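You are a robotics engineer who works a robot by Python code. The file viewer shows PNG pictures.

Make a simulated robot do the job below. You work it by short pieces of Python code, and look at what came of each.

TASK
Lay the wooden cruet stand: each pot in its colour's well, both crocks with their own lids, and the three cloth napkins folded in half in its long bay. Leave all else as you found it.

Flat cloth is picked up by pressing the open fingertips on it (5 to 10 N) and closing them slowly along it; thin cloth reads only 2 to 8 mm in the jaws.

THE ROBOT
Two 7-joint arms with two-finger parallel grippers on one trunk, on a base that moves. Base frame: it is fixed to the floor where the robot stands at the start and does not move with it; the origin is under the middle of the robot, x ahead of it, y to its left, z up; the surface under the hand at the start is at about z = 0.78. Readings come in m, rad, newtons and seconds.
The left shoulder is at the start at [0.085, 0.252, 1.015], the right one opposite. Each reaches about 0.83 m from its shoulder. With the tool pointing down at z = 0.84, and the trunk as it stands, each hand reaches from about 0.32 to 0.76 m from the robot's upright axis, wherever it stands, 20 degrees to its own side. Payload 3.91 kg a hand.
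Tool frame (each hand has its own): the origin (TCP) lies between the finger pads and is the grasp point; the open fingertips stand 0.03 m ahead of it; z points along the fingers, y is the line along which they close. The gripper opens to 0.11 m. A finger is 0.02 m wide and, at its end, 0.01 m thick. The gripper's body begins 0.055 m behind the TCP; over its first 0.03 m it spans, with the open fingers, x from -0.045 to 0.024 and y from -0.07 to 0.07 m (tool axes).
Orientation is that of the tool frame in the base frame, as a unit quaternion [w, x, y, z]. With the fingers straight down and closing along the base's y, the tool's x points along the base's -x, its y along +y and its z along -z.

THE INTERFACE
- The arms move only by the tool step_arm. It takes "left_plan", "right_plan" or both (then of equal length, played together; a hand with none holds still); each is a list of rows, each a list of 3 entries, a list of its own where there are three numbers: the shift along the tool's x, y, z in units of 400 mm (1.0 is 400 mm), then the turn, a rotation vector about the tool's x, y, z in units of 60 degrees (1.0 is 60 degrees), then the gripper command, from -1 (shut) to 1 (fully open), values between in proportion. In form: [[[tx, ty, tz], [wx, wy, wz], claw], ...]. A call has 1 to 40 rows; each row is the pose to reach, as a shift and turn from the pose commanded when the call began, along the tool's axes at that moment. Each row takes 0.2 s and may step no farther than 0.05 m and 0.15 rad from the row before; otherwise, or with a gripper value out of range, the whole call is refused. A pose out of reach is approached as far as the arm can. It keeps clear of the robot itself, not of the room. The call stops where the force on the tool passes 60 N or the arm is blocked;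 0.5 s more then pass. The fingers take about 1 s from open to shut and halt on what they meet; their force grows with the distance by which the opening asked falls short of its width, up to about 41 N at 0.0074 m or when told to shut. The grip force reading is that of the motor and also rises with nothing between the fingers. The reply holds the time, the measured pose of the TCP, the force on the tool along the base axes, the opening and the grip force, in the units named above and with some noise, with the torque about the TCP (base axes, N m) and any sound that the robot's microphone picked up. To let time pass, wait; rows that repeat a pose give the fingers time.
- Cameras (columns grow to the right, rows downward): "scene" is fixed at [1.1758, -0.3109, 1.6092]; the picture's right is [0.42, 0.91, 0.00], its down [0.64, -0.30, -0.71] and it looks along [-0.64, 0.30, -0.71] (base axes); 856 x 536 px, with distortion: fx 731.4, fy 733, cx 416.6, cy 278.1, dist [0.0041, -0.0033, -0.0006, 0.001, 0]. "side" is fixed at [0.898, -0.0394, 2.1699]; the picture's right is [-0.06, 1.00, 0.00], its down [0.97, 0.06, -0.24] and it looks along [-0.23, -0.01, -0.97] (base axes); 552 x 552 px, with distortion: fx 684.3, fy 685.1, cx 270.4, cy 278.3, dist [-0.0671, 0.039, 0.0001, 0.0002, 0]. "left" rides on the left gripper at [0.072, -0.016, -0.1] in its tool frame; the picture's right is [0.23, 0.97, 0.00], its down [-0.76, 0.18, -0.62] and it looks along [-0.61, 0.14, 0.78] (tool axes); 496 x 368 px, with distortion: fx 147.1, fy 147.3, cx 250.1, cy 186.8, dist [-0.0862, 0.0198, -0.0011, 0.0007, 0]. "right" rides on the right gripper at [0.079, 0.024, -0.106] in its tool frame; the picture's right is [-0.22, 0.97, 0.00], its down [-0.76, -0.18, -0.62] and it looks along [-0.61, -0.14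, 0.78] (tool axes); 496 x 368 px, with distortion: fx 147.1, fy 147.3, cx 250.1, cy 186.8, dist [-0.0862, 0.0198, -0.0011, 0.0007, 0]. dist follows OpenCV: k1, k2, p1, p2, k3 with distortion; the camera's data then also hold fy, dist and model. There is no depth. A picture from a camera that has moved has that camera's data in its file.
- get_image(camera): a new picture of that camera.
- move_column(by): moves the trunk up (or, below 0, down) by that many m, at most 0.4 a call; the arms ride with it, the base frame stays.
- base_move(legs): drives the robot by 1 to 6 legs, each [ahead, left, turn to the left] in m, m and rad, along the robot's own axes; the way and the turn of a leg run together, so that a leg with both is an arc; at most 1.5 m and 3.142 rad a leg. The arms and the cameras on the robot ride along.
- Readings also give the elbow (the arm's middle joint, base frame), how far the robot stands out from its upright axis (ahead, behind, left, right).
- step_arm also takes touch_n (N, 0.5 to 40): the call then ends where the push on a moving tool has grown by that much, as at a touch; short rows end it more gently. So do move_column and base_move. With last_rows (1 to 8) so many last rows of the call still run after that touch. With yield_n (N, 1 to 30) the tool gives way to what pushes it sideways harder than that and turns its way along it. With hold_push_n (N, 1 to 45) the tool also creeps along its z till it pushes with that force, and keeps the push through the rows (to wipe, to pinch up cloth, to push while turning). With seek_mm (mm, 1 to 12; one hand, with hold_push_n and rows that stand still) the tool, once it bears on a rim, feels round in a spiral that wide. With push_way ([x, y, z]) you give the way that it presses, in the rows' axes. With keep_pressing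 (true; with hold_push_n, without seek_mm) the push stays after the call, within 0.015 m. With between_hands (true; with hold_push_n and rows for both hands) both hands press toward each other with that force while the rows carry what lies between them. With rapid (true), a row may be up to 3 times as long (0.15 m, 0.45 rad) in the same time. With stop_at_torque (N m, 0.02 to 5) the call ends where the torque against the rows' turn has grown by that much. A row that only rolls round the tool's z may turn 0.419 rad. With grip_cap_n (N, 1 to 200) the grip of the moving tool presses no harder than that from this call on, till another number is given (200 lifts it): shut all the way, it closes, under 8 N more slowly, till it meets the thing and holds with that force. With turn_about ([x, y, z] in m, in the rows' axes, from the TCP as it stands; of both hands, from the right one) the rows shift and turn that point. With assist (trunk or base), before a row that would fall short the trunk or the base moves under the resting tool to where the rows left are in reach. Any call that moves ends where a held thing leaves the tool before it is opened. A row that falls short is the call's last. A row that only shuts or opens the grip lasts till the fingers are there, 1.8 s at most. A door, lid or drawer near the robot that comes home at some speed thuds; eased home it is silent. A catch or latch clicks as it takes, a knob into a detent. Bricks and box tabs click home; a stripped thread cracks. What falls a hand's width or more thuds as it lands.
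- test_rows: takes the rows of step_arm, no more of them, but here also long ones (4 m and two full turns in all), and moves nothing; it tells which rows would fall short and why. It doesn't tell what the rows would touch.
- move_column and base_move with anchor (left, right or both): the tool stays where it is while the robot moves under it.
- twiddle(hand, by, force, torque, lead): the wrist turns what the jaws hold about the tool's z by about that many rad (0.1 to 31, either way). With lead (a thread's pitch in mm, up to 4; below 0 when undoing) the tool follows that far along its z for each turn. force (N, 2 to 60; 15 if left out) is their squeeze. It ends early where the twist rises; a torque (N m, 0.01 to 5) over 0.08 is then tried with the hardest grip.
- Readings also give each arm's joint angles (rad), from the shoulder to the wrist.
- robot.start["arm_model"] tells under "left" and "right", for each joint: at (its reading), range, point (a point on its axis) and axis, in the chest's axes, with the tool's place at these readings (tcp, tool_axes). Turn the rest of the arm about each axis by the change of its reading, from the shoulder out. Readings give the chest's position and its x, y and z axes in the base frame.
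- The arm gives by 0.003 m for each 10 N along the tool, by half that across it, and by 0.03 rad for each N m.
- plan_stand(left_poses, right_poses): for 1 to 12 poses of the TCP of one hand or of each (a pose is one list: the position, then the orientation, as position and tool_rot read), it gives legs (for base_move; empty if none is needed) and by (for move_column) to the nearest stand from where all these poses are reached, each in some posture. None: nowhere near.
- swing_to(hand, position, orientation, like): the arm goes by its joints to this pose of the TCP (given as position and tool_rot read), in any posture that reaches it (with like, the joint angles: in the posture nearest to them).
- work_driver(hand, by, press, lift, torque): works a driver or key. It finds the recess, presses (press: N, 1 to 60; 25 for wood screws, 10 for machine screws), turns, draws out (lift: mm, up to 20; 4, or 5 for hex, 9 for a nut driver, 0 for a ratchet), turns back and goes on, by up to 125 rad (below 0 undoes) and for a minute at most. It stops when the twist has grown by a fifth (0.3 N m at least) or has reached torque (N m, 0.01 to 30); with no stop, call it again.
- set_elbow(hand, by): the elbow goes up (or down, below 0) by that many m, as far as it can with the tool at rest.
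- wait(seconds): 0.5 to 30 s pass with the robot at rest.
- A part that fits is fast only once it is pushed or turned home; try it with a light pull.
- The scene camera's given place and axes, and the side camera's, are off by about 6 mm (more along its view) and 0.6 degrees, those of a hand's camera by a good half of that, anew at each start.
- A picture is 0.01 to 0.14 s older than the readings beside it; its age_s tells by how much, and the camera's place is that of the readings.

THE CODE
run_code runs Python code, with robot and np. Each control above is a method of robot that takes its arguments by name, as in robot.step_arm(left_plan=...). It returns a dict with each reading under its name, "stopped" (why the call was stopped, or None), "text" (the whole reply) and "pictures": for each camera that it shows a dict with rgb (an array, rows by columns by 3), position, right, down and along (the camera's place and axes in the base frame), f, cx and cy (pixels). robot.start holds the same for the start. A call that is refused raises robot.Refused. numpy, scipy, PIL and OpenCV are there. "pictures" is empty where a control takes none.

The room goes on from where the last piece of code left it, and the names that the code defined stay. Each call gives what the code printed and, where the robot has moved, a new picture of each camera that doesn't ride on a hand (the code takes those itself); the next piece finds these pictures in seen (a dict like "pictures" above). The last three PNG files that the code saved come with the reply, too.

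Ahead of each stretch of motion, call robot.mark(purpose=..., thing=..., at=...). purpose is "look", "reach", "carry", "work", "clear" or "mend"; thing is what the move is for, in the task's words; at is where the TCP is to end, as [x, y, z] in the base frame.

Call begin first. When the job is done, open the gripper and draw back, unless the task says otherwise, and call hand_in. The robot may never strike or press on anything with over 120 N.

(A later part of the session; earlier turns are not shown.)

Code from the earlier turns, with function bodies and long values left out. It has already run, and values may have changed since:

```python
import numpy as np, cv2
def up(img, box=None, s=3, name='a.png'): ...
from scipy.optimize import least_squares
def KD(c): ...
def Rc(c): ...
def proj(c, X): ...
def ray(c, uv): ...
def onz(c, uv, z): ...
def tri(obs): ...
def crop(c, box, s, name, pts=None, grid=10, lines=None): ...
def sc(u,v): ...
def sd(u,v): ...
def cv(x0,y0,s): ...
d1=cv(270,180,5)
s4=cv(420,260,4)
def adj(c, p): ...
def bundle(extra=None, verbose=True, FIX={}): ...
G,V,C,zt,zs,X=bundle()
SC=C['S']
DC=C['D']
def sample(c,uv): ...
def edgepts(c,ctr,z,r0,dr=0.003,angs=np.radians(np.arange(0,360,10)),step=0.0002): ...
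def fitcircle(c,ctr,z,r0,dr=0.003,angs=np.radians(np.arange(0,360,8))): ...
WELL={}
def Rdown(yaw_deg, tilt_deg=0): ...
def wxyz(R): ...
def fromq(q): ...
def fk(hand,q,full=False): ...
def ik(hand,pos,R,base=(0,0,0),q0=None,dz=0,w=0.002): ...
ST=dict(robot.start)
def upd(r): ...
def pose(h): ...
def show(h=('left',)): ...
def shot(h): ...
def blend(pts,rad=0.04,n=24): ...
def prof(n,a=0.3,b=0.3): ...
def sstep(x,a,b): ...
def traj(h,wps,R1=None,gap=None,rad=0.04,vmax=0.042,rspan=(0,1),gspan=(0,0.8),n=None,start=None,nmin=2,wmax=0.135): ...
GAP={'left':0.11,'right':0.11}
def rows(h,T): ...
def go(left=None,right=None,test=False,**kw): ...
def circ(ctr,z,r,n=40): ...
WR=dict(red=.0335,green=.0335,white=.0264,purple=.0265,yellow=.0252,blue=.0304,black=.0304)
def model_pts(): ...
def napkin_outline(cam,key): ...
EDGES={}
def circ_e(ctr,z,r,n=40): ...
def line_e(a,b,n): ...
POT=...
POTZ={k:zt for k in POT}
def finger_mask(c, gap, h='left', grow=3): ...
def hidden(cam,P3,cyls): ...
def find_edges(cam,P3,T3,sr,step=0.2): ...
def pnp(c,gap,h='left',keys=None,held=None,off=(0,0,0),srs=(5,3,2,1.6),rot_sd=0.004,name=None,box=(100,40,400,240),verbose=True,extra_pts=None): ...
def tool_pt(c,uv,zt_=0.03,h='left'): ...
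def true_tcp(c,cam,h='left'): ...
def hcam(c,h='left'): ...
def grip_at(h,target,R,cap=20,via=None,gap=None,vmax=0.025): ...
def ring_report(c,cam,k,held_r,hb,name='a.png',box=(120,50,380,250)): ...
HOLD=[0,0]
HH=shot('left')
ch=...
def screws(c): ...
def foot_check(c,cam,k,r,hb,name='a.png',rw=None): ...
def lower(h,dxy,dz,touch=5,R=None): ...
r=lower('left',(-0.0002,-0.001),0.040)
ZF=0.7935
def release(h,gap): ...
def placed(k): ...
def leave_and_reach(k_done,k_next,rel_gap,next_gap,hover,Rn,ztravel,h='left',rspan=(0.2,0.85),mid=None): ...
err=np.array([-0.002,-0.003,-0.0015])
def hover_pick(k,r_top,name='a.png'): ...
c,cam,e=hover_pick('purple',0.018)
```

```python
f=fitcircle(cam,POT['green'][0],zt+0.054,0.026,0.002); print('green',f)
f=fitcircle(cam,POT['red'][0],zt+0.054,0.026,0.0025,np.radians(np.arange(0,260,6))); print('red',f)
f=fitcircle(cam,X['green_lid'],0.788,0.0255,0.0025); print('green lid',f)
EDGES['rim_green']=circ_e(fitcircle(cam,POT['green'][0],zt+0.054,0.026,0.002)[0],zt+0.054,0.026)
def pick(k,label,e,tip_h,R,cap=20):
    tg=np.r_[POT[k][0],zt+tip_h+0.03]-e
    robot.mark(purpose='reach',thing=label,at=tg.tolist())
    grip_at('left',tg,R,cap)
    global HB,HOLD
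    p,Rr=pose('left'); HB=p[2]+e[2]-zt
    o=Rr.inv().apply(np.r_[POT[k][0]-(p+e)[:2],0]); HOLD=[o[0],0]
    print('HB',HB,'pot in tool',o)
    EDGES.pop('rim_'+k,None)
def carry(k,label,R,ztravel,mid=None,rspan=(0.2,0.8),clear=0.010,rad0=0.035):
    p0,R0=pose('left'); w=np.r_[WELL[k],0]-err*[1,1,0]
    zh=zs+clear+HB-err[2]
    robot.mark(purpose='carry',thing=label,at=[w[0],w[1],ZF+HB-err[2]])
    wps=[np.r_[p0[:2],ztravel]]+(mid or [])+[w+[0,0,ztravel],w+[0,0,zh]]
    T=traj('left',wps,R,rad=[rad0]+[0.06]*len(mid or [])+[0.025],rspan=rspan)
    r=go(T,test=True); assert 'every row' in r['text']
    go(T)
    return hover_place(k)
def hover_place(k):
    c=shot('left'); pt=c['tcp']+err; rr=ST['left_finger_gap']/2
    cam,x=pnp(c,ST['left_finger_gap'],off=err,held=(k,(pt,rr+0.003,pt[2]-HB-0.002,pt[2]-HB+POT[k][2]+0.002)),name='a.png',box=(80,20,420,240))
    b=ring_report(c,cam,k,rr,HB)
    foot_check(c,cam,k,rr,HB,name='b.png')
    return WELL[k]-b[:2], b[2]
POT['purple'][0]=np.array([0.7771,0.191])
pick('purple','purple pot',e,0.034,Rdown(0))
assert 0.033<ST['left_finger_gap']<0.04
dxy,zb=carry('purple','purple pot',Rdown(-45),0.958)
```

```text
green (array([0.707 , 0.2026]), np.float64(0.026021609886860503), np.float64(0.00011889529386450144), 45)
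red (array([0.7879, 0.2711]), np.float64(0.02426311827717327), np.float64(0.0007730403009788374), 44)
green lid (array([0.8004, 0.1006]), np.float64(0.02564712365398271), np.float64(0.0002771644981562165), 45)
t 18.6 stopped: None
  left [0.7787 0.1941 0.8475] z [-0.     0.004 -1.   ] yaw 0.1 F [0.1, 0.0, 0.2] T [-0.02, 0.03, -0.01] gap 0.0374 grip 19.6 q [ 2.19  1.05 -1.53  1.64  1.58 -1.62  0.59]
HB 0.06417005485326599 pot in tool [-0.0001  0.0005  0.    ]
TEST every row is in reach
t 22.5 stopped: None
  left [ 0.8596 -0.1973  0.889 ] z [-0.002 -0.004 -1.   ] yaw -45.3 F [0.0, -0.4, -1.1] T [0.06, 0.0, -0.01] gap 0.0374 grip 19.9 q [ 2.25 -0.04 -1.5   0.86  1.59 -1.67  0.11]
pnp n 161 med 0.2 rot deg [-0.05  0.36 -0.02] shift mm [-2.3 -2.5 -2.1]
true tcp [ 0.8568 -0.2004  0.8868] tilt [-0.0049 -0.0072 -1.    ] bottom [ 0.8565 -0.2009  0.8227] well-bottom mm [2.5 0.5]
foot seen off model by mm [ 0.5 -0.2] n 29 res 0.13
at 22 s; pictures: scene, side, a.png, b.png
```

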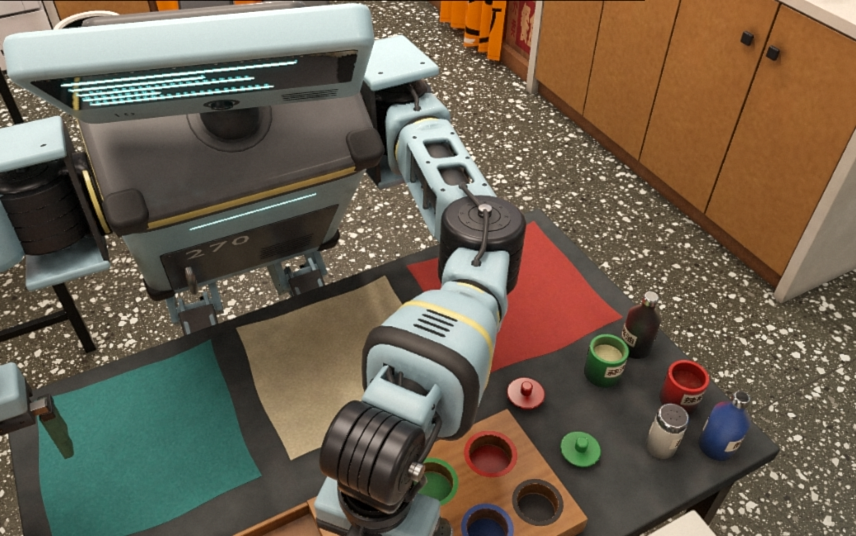

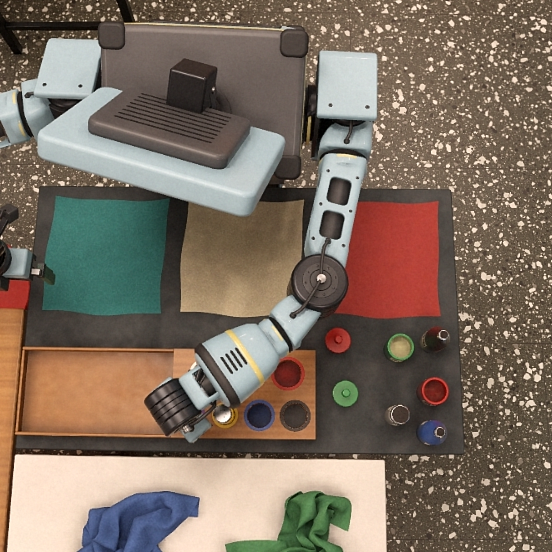

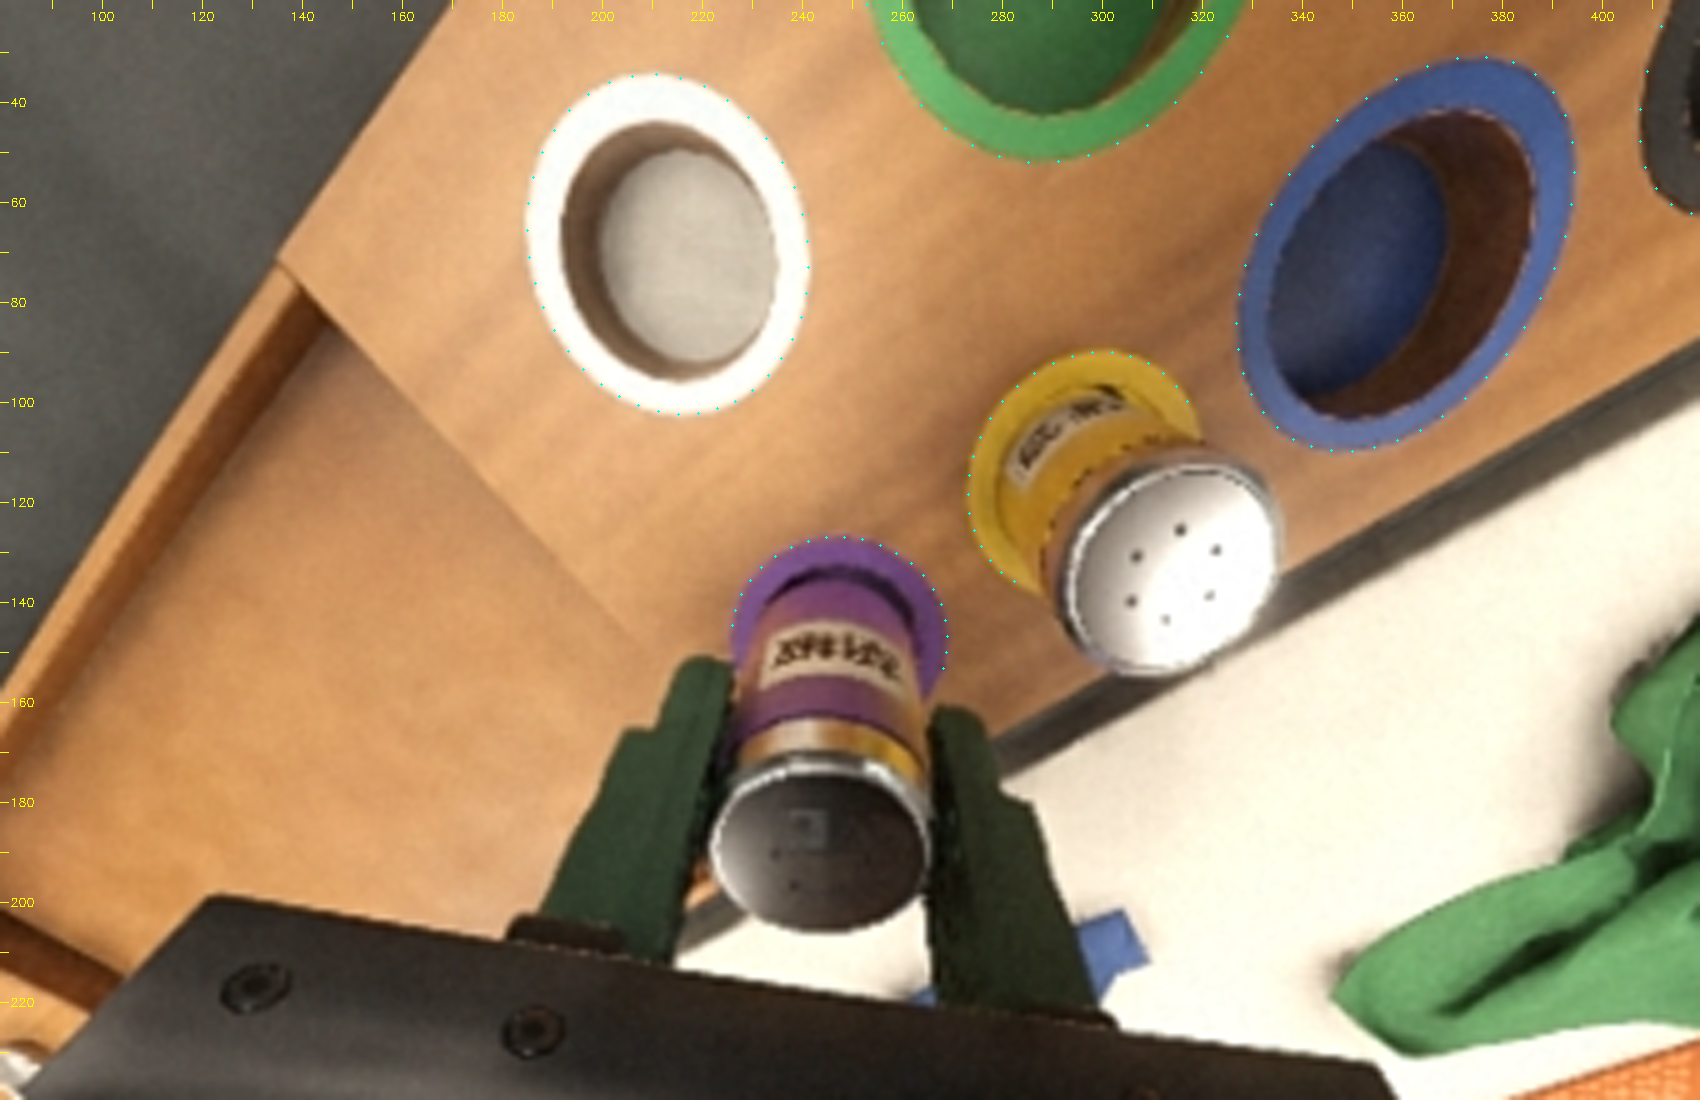

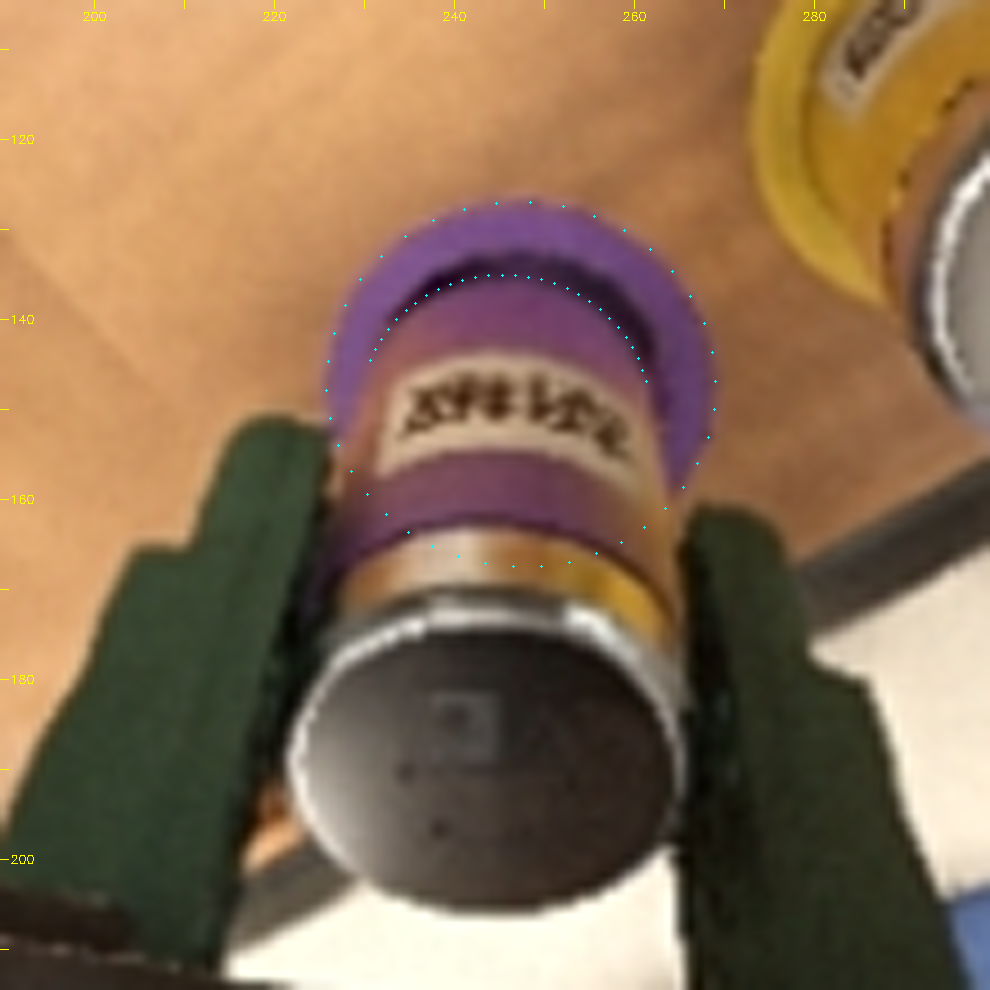

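```python
def seat(k,label,dxy,zb,touch=4):
    p0,_=pose('left')
    robot.mark(purpose='carry',thing=label,at=(p0+[dxy[0],dxy[1],ZF-zb]).tolist())
    lower('left',dxy,zb-ZF+0.007,touch)
    p1,_=pose('left'); z=zb+p1[2]-p0[2]; print('moved',((p1-p0)*1000).round(1),'foot z',z)
    ok=abs(z-ZF)<0.003
    if ok: placed(k)
    return ok
ok=seat('purple','purple pot',(0.0020,0.0004),zb)
assert ok
leave_and_reach('purple pot','white pot',0.050,0.056,np.r_[POT['white'][0],0.900]-err,Rdown(-90),0.932)
c,cam,e=hover_pick('white',0.018)
```

```text
t 24.7 stopped: stopped in row 8 (left hand): the force on the tool changed by as much as was asked; the commanded pose now lies on the row's line, as far along as the tool got
  left [ 0.8618 -0.197   0.86  ] z [-0.002 -0.004 -1.   ] yaw -45.3 F [-0.3, 0.2, 0.7] T [-0.04, -0.01, 0.01] gap 0.0374 grip 19.4 q [ 2.2  -0.04 -1.51  0.86  1.56 -1.63  0.1 ]
  >> stopped in row 8 (left hand): the force on the tool changed by as much as was asked; the commanded pose now lies on the row's line, as far along as the tool got
moved [  2.2   0.3 -29. ] foot z 0.7936569559853128
t 25.2 stopped: None
  left [ 0.8619 -0.1969  0.8599] z [-0.003 -0.003 -1.   ] yaw -45.3 F [0.0, 0.4, 0.0] T [-0.07, -0.01, 0.0] gap 0.0504 grip 0.1 q [ 2.2  -0.04 -1.51  0.86  1.56 -1.63  0.1 ]
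TEST every row is in reach
t 28.7 stopped: None
  left [0.8398 0.204  0.9021] z [ 0.003  0.    -1.   ] yaw -89.6 F [-0.4, -0.2, -0.4] T [0.02, -0.07, 0.0] gap 0.0554 grip 0.0 q [ 2.24  0.88 -1.45  1.3   1.56 -1.74 -1.14]
pnp n 43 med 0.17 rot deg [ 0.01  0.01 -0.03] shift mm [-0.8 -2.4 -0.6]
true tcp [0.839  0.2016 0.9016] err [-0.0008 -0.0024 -0.0005]
top fit (array([0.8401, 0.2006]), np.float64(0.017408665578614767), np.float64(0.000597820638771882), 45) model [0.8387 0.2009]
at 29 s; pictures: scene, side, a.png
```

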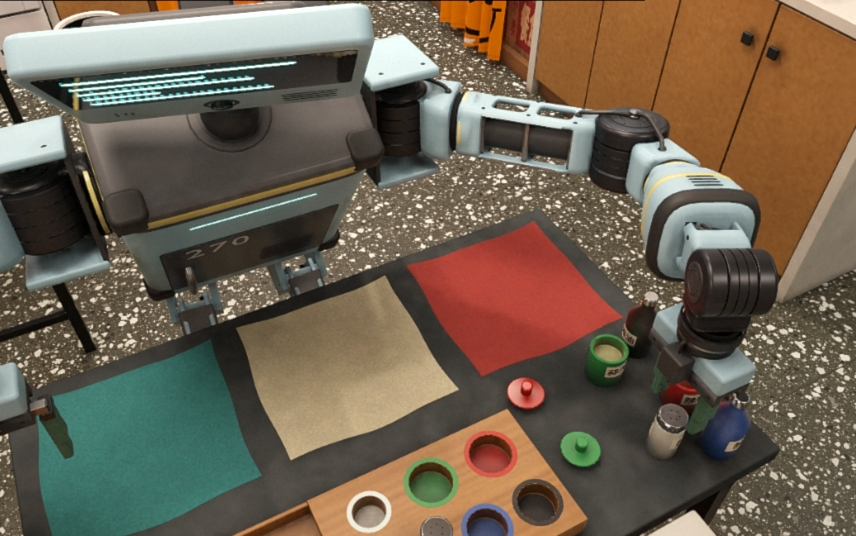

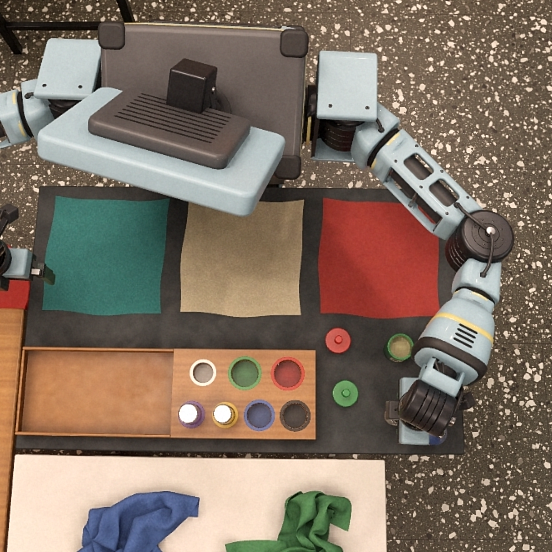

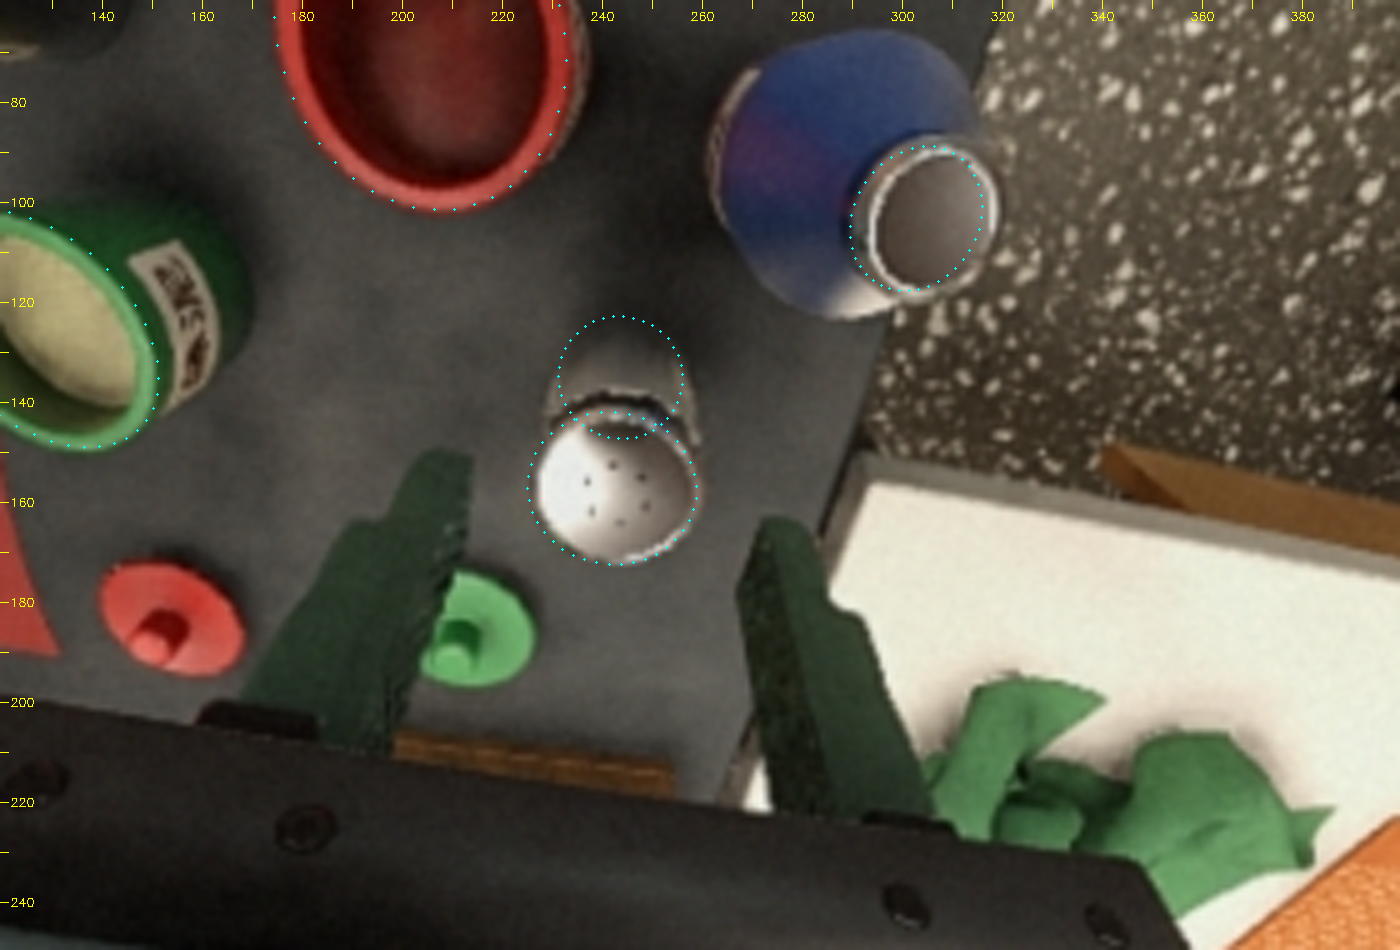

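```python
POT['white'][0]=np.array([0.8399,0.2007])
fr=fitcircle(cam,POT['red'][0],zt+0.054,0.026,0.002); print('red',fr)
EDGES['rim_red']=circ_e(fr[0]-[0.0003,0.0],zt+0.054,0.026); POT['red'][0]=fr[0]-[0.0003,0]
print('blue top',tri([(SC,np.array(s4(1288,551))),(DC,np.array(d1(851,1260))),(cam,np.array((306.2,103.4)))]))
pick('white','white pot',e,0.034,Rdown(-90))
assert 0.033<ST['left_finger_gap']<0.04
err=np.array([-0.0025,-0.003,-0.002])
dxy,zb=carry('white','white pot',Rdown(0),0.915,rspan=(0.25,0.8))
```

```text
red (array([0.7895, 0.2715]), np.float64(0.02602580810178403), np.float64(0.0002547408155864126), 45)
blue top (array([0.8694, 0.2686, 0.8883]), [array([ 0.6, -0.1]), array([0.3, 0.5]), array([-2.5,  1.1])])
t 30.9 stopped: None
  left [0.8406 0.2026 0.8463] z [ 0.004  0.001 -1.   ] yaw -90.1 F [-0.3, -0.4, -0.1] T [0.02, -0.07, 0.01] gap 0.0374 grip 19.7 q [ 2.13  0.89 -1.45  1.32  1.52 -1.65 -1.14]
HB 0.06415721629644133 pot in tool [0.0005 0.0001 0.    ]
TEST every row is in reach
t 37.6 stopped: None
  left [ 0.7782 -0.1802  0.8892] z [-0.004  0.    -1.   ] yaw -0.5 F [0.8, 0.7, -0.8] T [-0.11, 0.11, 0.0] gap 0.0374 grip 18.8 q [ 2.23  0.18 -1.48  1.4   1.61 -1.68  1.22]
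pnp n 171 med 0.19 rot deg [ 0.    0.41 -0.03] shift mm [-3.7 -1.9 -1.9]
true tcp [ 0.7746 -0.183   0.8873] tilt [-0.0029 -0.0051 -1.    ] bottom [ 0.774  -0.1833  0.8232] well-bottom mm [ 2.2 -0.9]
foot seen off model by mm [-1.3  0.2] n 29 res 0.37
at 38 s; pictures: scene, side, a.png, b.png
```

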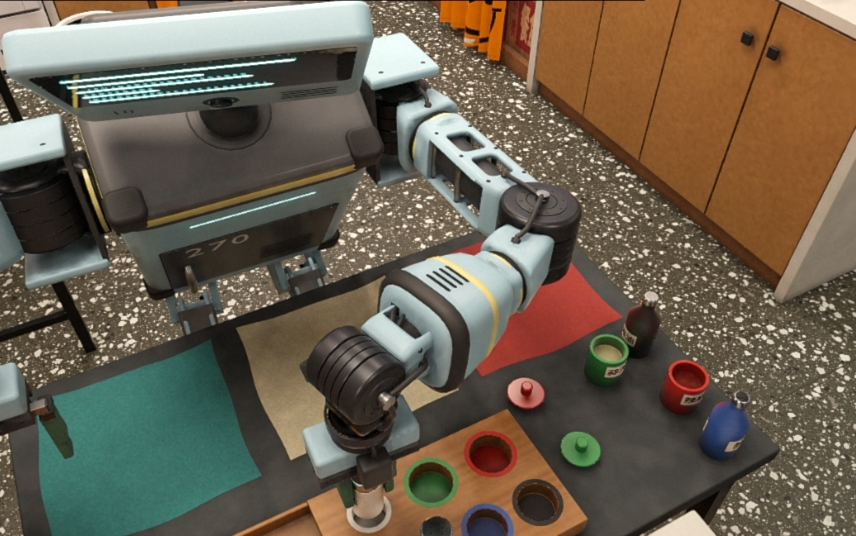

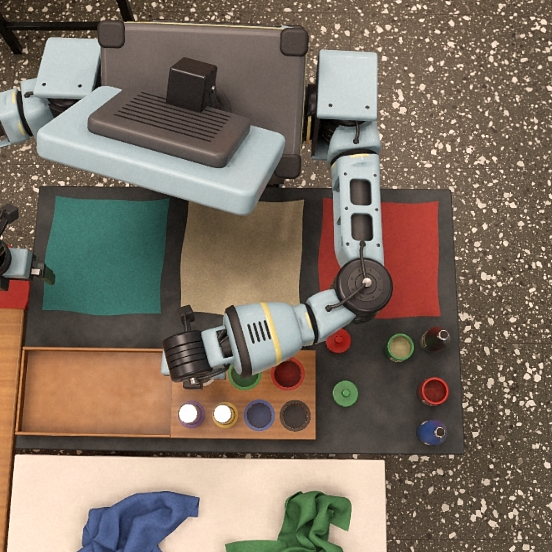

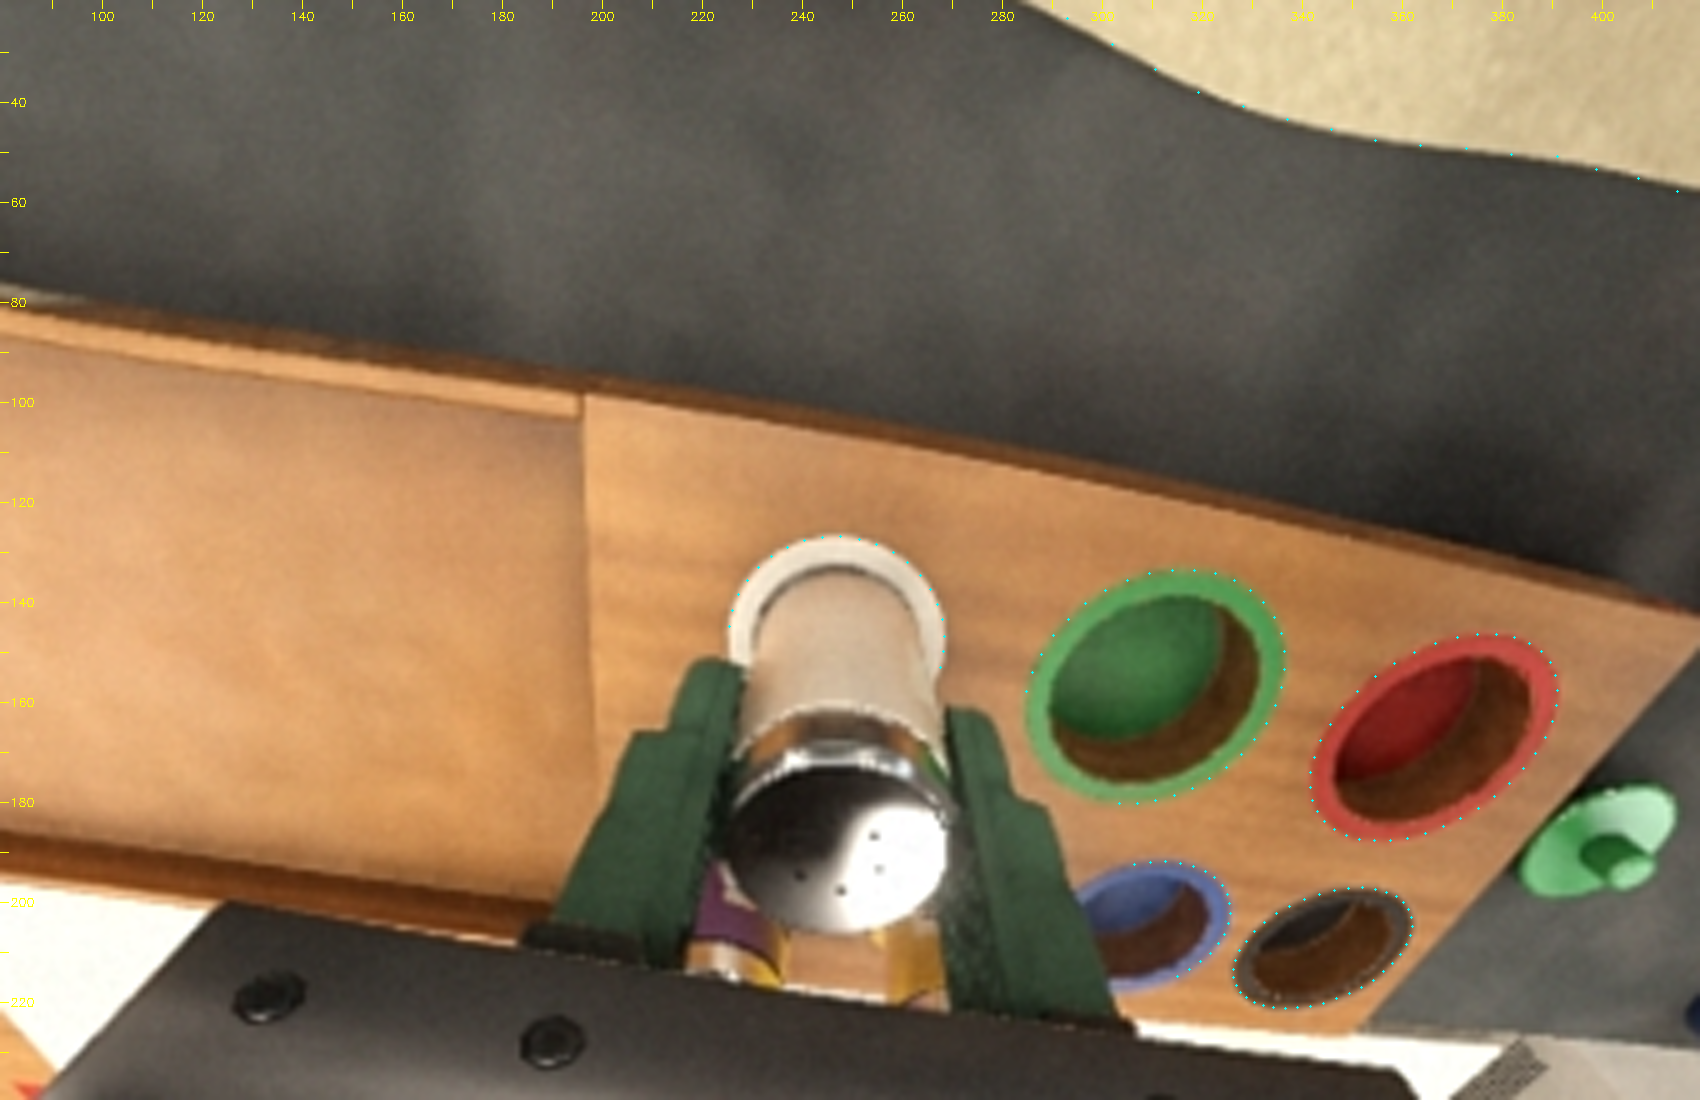

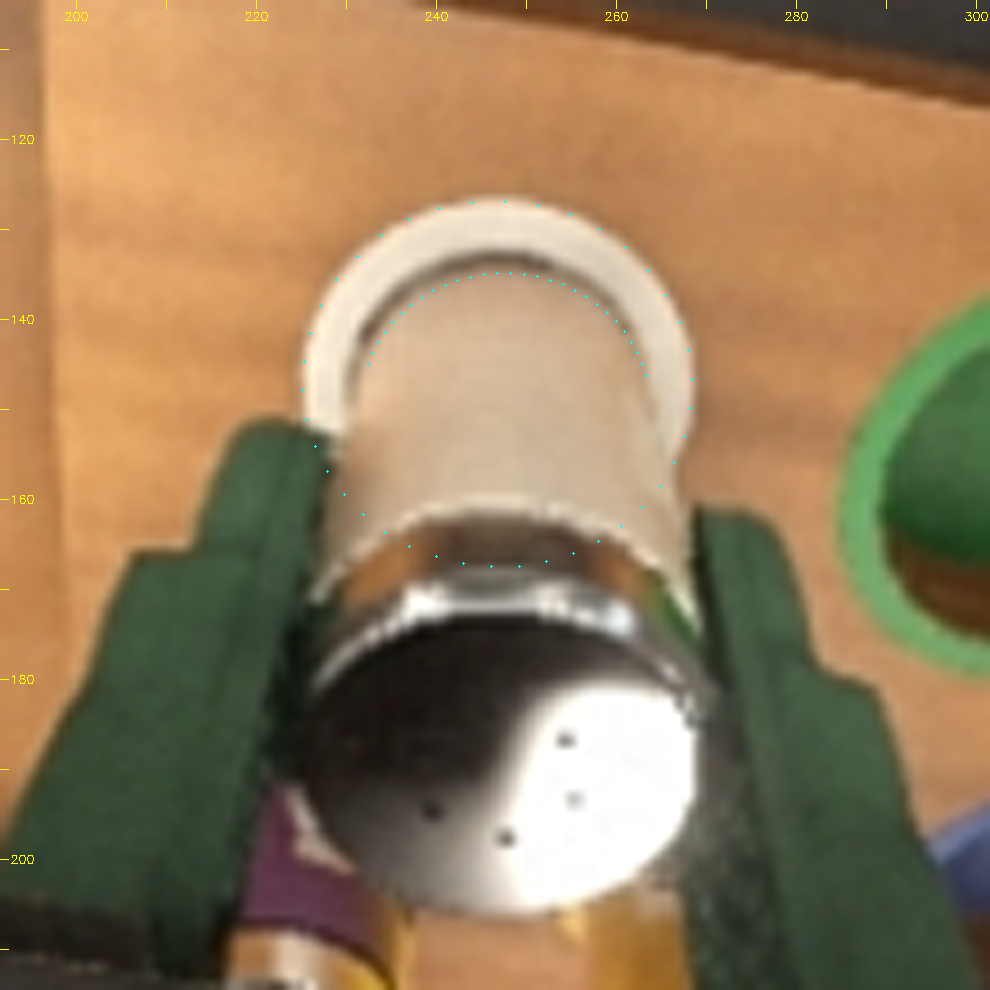

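```python
ok=seat('white','white pot',(0.0026,-0.0006),zb)
assert ok
POT['blue'][0]=np.array([0.8695,0.2686])
err=np.array([-0.0012,-0.003,-0.001])
EDGES['lid_green']=circ_e((0.8002,0.101),0.788,0.0256); EDGES['lid_red']=circ_e((0.6938,0.083),0.788,0.0256)
leave_and_reach('white pot','blue bottle',0.050,0.066,np.r_[POT['blue'][0],0.915]-err,Rdown(0),0.945)
c,cam,e=hover_pick('blue',0.009)
```

```text
t 39.9 stopped: stopped in row 8 (left hand): the force on the tool changed by as much as was asked; the commanded pose now lies on the row's line, as far along as the tool got
  left [ 0.7803 -0.181   0.858 ] z [-0.004  0.002 -1.   ] yaw -0.5 F [0.2, -0.6, 0.1] T [0.11, 0.01, 0.02] gap 0.0374 grip 19.0 q [ 2.21  0.18 -1.52  1.4   1.59 -1.63  1.22]
  >> stopped in row 8 (left hand): the force on the tool changed by as much as was asked; the commanded pose now lies on the row's line, as far along as the tool got
moved [  2.1  -0.8 -31.2] foot z 0.7919721543947122
t 40.7 stopped: None
  left [ 0.7803 -0.181   0.858 ] z [-0.004  0.002 -1.   ] yaw -0.5 F [0.0, -0.5, 0.0] T [0.08, -0.01, 0.01] gap 0.0504 grip 0.1 q [ 2.21  0.18 -1.52  1.4   1.59 -1.63  1.22]
TEST every row is in reach
t 44.4 stopped: None
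  left [0.8688 0.2724 0.9151] z [ 0.    -0.002 -1.   ] yaw 0.2 F [-0.3, -0.5, 0.3] T [0.08, -0.04, 0.02] gap 0.0655 grip 0.1 q [ 2.29  0.81 -1.47  0.95  1.53 -1.76  0.15]
pnp n 53 med 0.18 rot deg [ 0.05  0.08 -0.39] shift mm [-1.3 -2.9 -1.9]
true tcp [0.8675 0.2693 0.9133] err [-0.0013 -0.0031 -0.0018]
top fit (array([0.8707, 0.2679]), np.float64(0.008594759398018525), np.float64(0.0004100461416547075), 45) model [0.8695 0.2686]
at 44 s; pictures: scene, side, a.png
```

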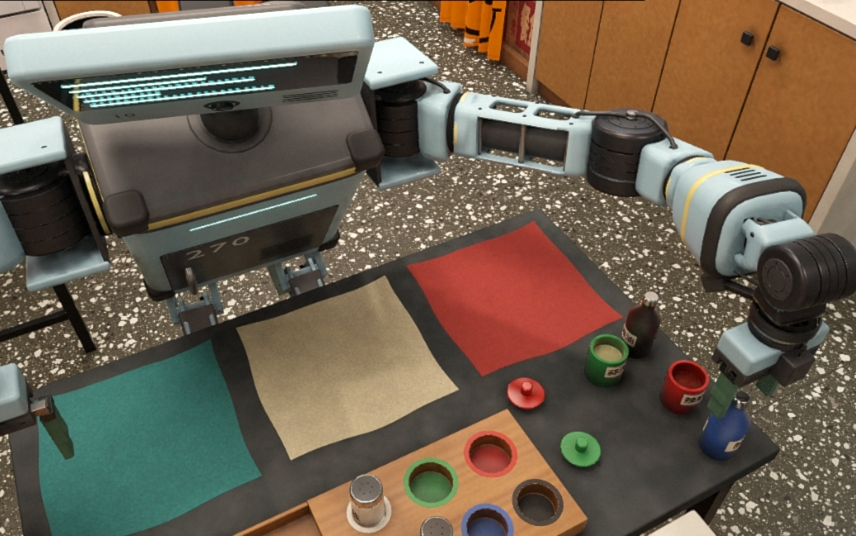

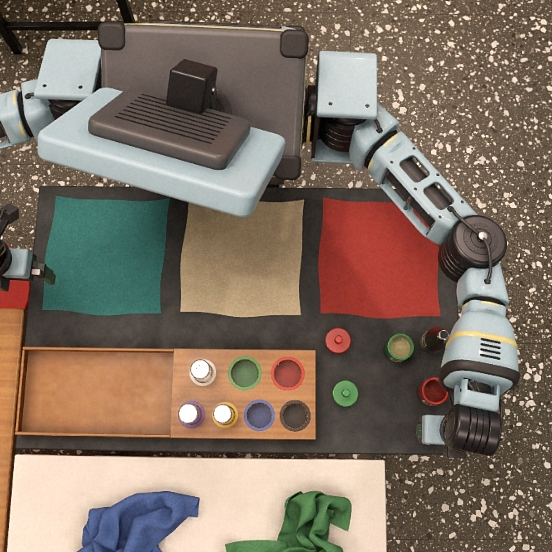

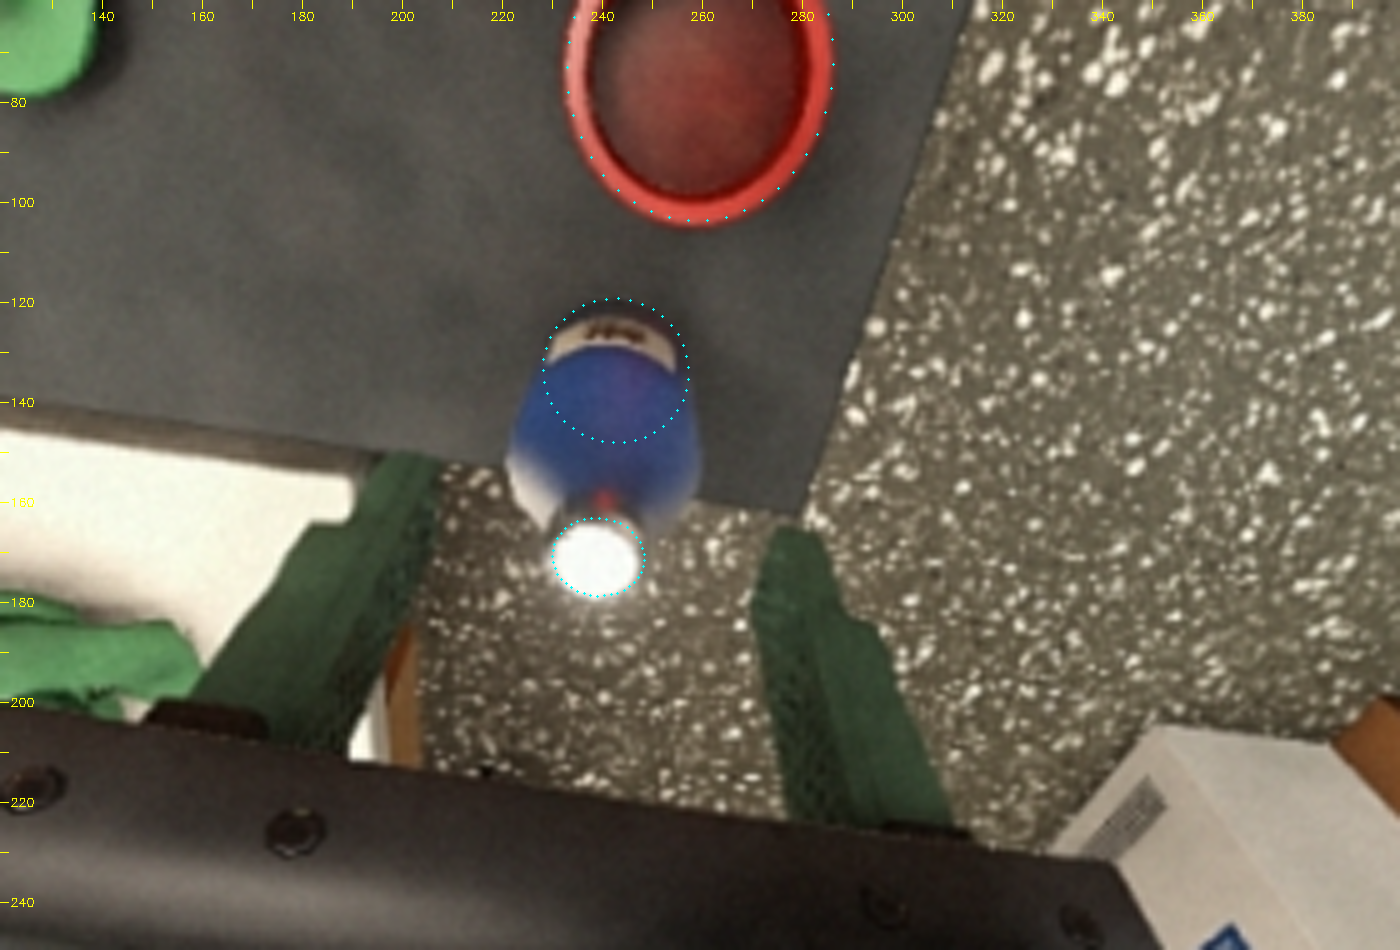

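```python
POT['blue'][0]=np.array([0.8702,0.268])
pick('blue','blue bottle',e,0.035,Rdown(0))
assert 0.04<ST['left_finger_gap']<0.05
err=np.array([-0.003,-0.003,-0.002])
dxy,zb=carry('blue','blue bottle',Rdown(-90),0.918,rspan=(0.12,0.85))
```

```text
t 47.0 stopped: None
  left [0.871  0.2711 0.8487] z [ 0.  0. -1.] yaw -0.2 F [0.1, 0.2, 0.2] T [0.02, 0.01, 0.0] gap 0.0452 grip 20.5 q [ 2.16  0.83 -1.46  0.99  1.51 -1.65  0.16]
HB 0.06527985686092952 pot in tool [-0.0005 -0.      0.    ]
TEST every row is in reach
t 52.3 stopped: None
  left [ 0.858  -0.065   0.8899] z [ 0.  0. -1.] yaw -89.7 F [-1.0, -0.6, -1.8] T [0.11, -0.16, 0.0] gap 0.0452 grip 20.7 q [ 2.23  0.34 -1.46  1.21  1.57 -1.7  -0.69]
pnp n 159 med 0.2 rot deg [-0.12  0.31 -0.03] shift mm [-1.7 -4.1 -2.1]
true tcp [ 0.8557 -0.069   0.8876] tilt [-0.0043  0.0012 -1.    ] bottom [ 0.8554 -0.0694  0.8224] well-bottom mm [-2.4  1.6]
foot seen off model by mm [-0.3  0.9] n 29 res 0.14
at 52 s; pictures: scene, side, a.png, b.png
```

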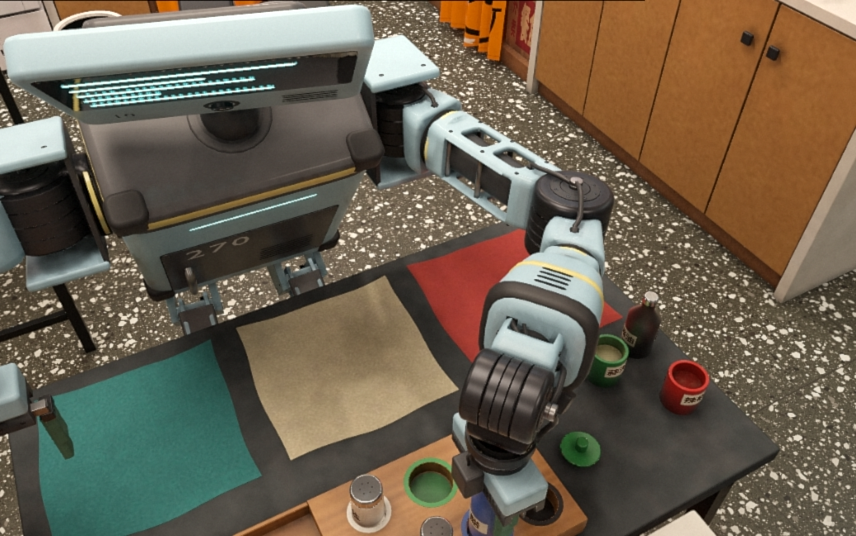

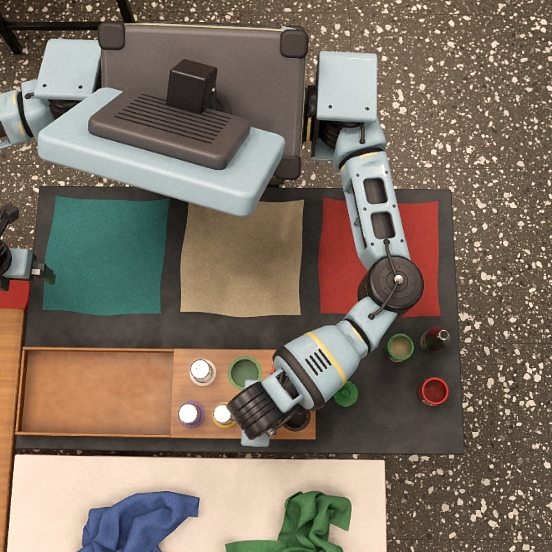

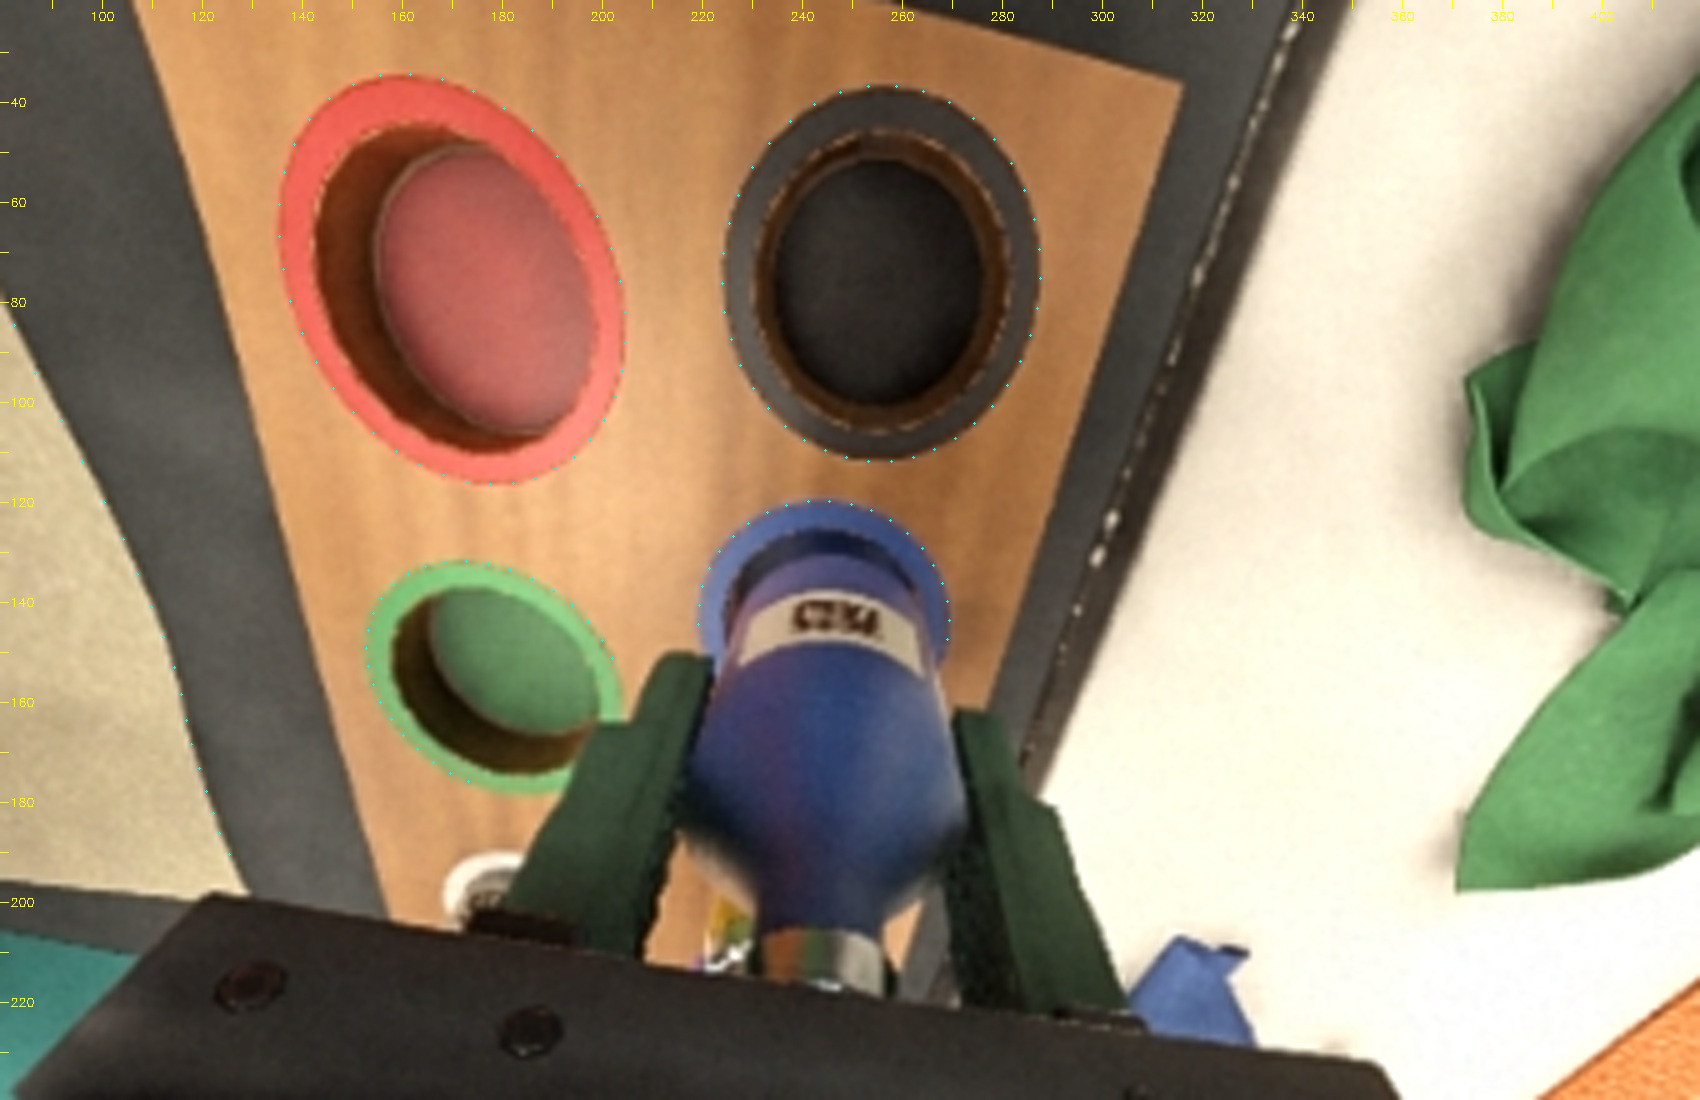

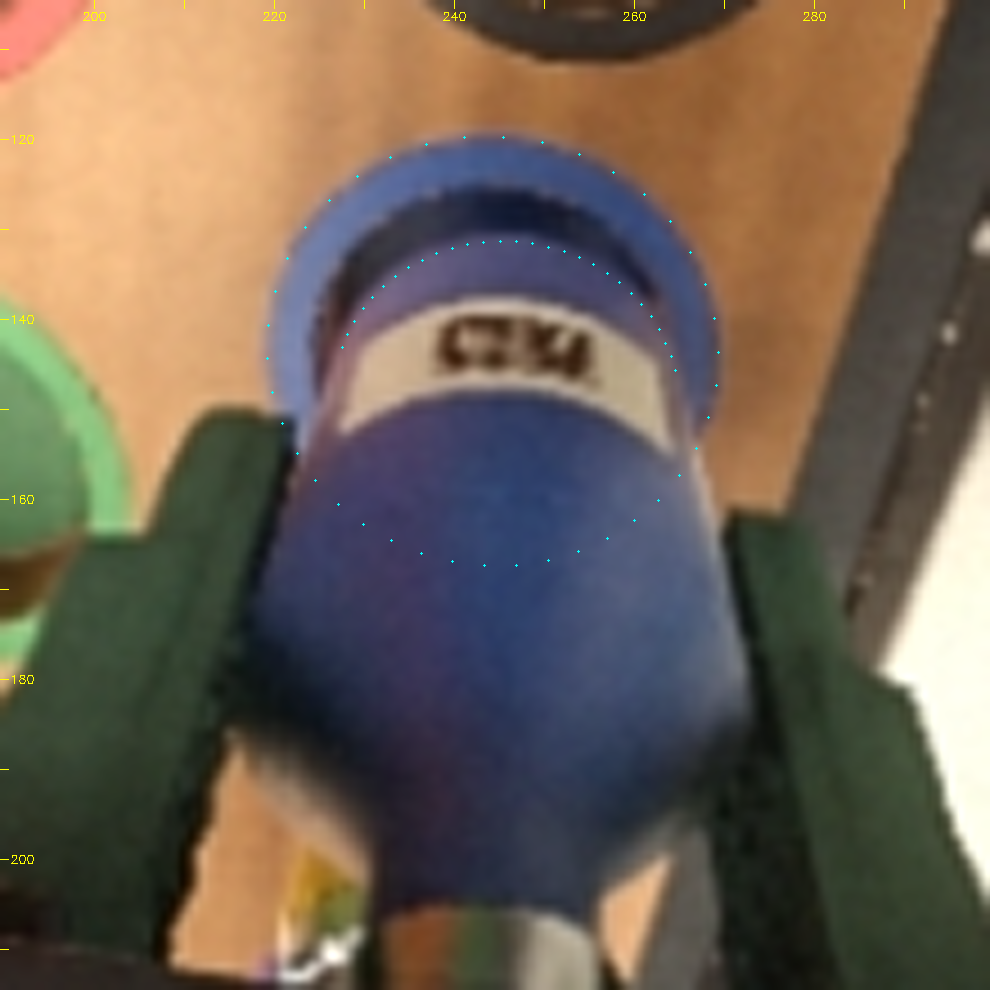

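```python
ZF=0.793
ok=seat('blue','blue bottle',(-0.0020,0.0008),zb)
assert ok
err=np.array([-0.0012,-0.003,-0.0015])
leave_and_reach('blue bottle','black bottle',0.060,0.066,np.r_[POT['black'][0],0.917]-err,Rdown(-90),0.955)
c,cam,e=hover_pick('black',0.009)
```

```text
t 54.5 stopped: stopped in row 8 (left hand): the force on the tool changed by as much as was asked; the commanded pose now lies on the row's line, as far along as the tool got
  left [ 0.8561 -0.0642  0.8607] z [ 0.  0. -1.] yaw -89.7 F [0.2, 0.3, 0.9] T [0.0, 0.03, -0.02] gap 0.0452 grip 20.6 q [ 2.18  0.35 -1.47  1.24  1.54 -1.67 -0.68]
  >> stopped in row 8 (left hand): the force on the tool changed by as much as was asked; the commanded pose now lies on the row's line, as far along as the tool got
moved [ -1.9   0.8 -29.2] foot z 0.7931645923058869
t 55.1 stopped: None
  left [ 0.8562 -0.0643  0.8606] z [ 0.  0. -1.] yaw -89.7 F [0.2, -0.1, 0.1] T [0.01, 0.03, -0.01] gap 0.0603 grip 0.1 q [ 2.18  0.35 -1.47  1.24  1.54 -1.67 -0.68]
TEST every row is in reach
t 58.7 stopped: None
  left [0.688  0.2771 0.9185] z [-0.001  0.001 -1.   ] yaw -90.3 F [-0.2, -0.1, 0.2] T [0.01, -0.02, 0.0] gap 0.0663 grip 0.1 q [ 2.26  1.37 -1.39  1.84  1.66 -1.82 -1.1 ]
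pnp n 67 med 0.19 rot deg [-0.59  0.11 -0.02] shift mm [-0.1 -5.1  0.1]
true tcp [0.6874 0.2729 0.9179] err [-0.0006 -0.0042 -0.0006]
top fit (array([0.6884, 0.2724]), np.float64(0.009032207420701993), np.float64(0.0006976773828731666), 45) model [0.687  0.2738]
at 59 s; pictures: scene, side, a.png
```

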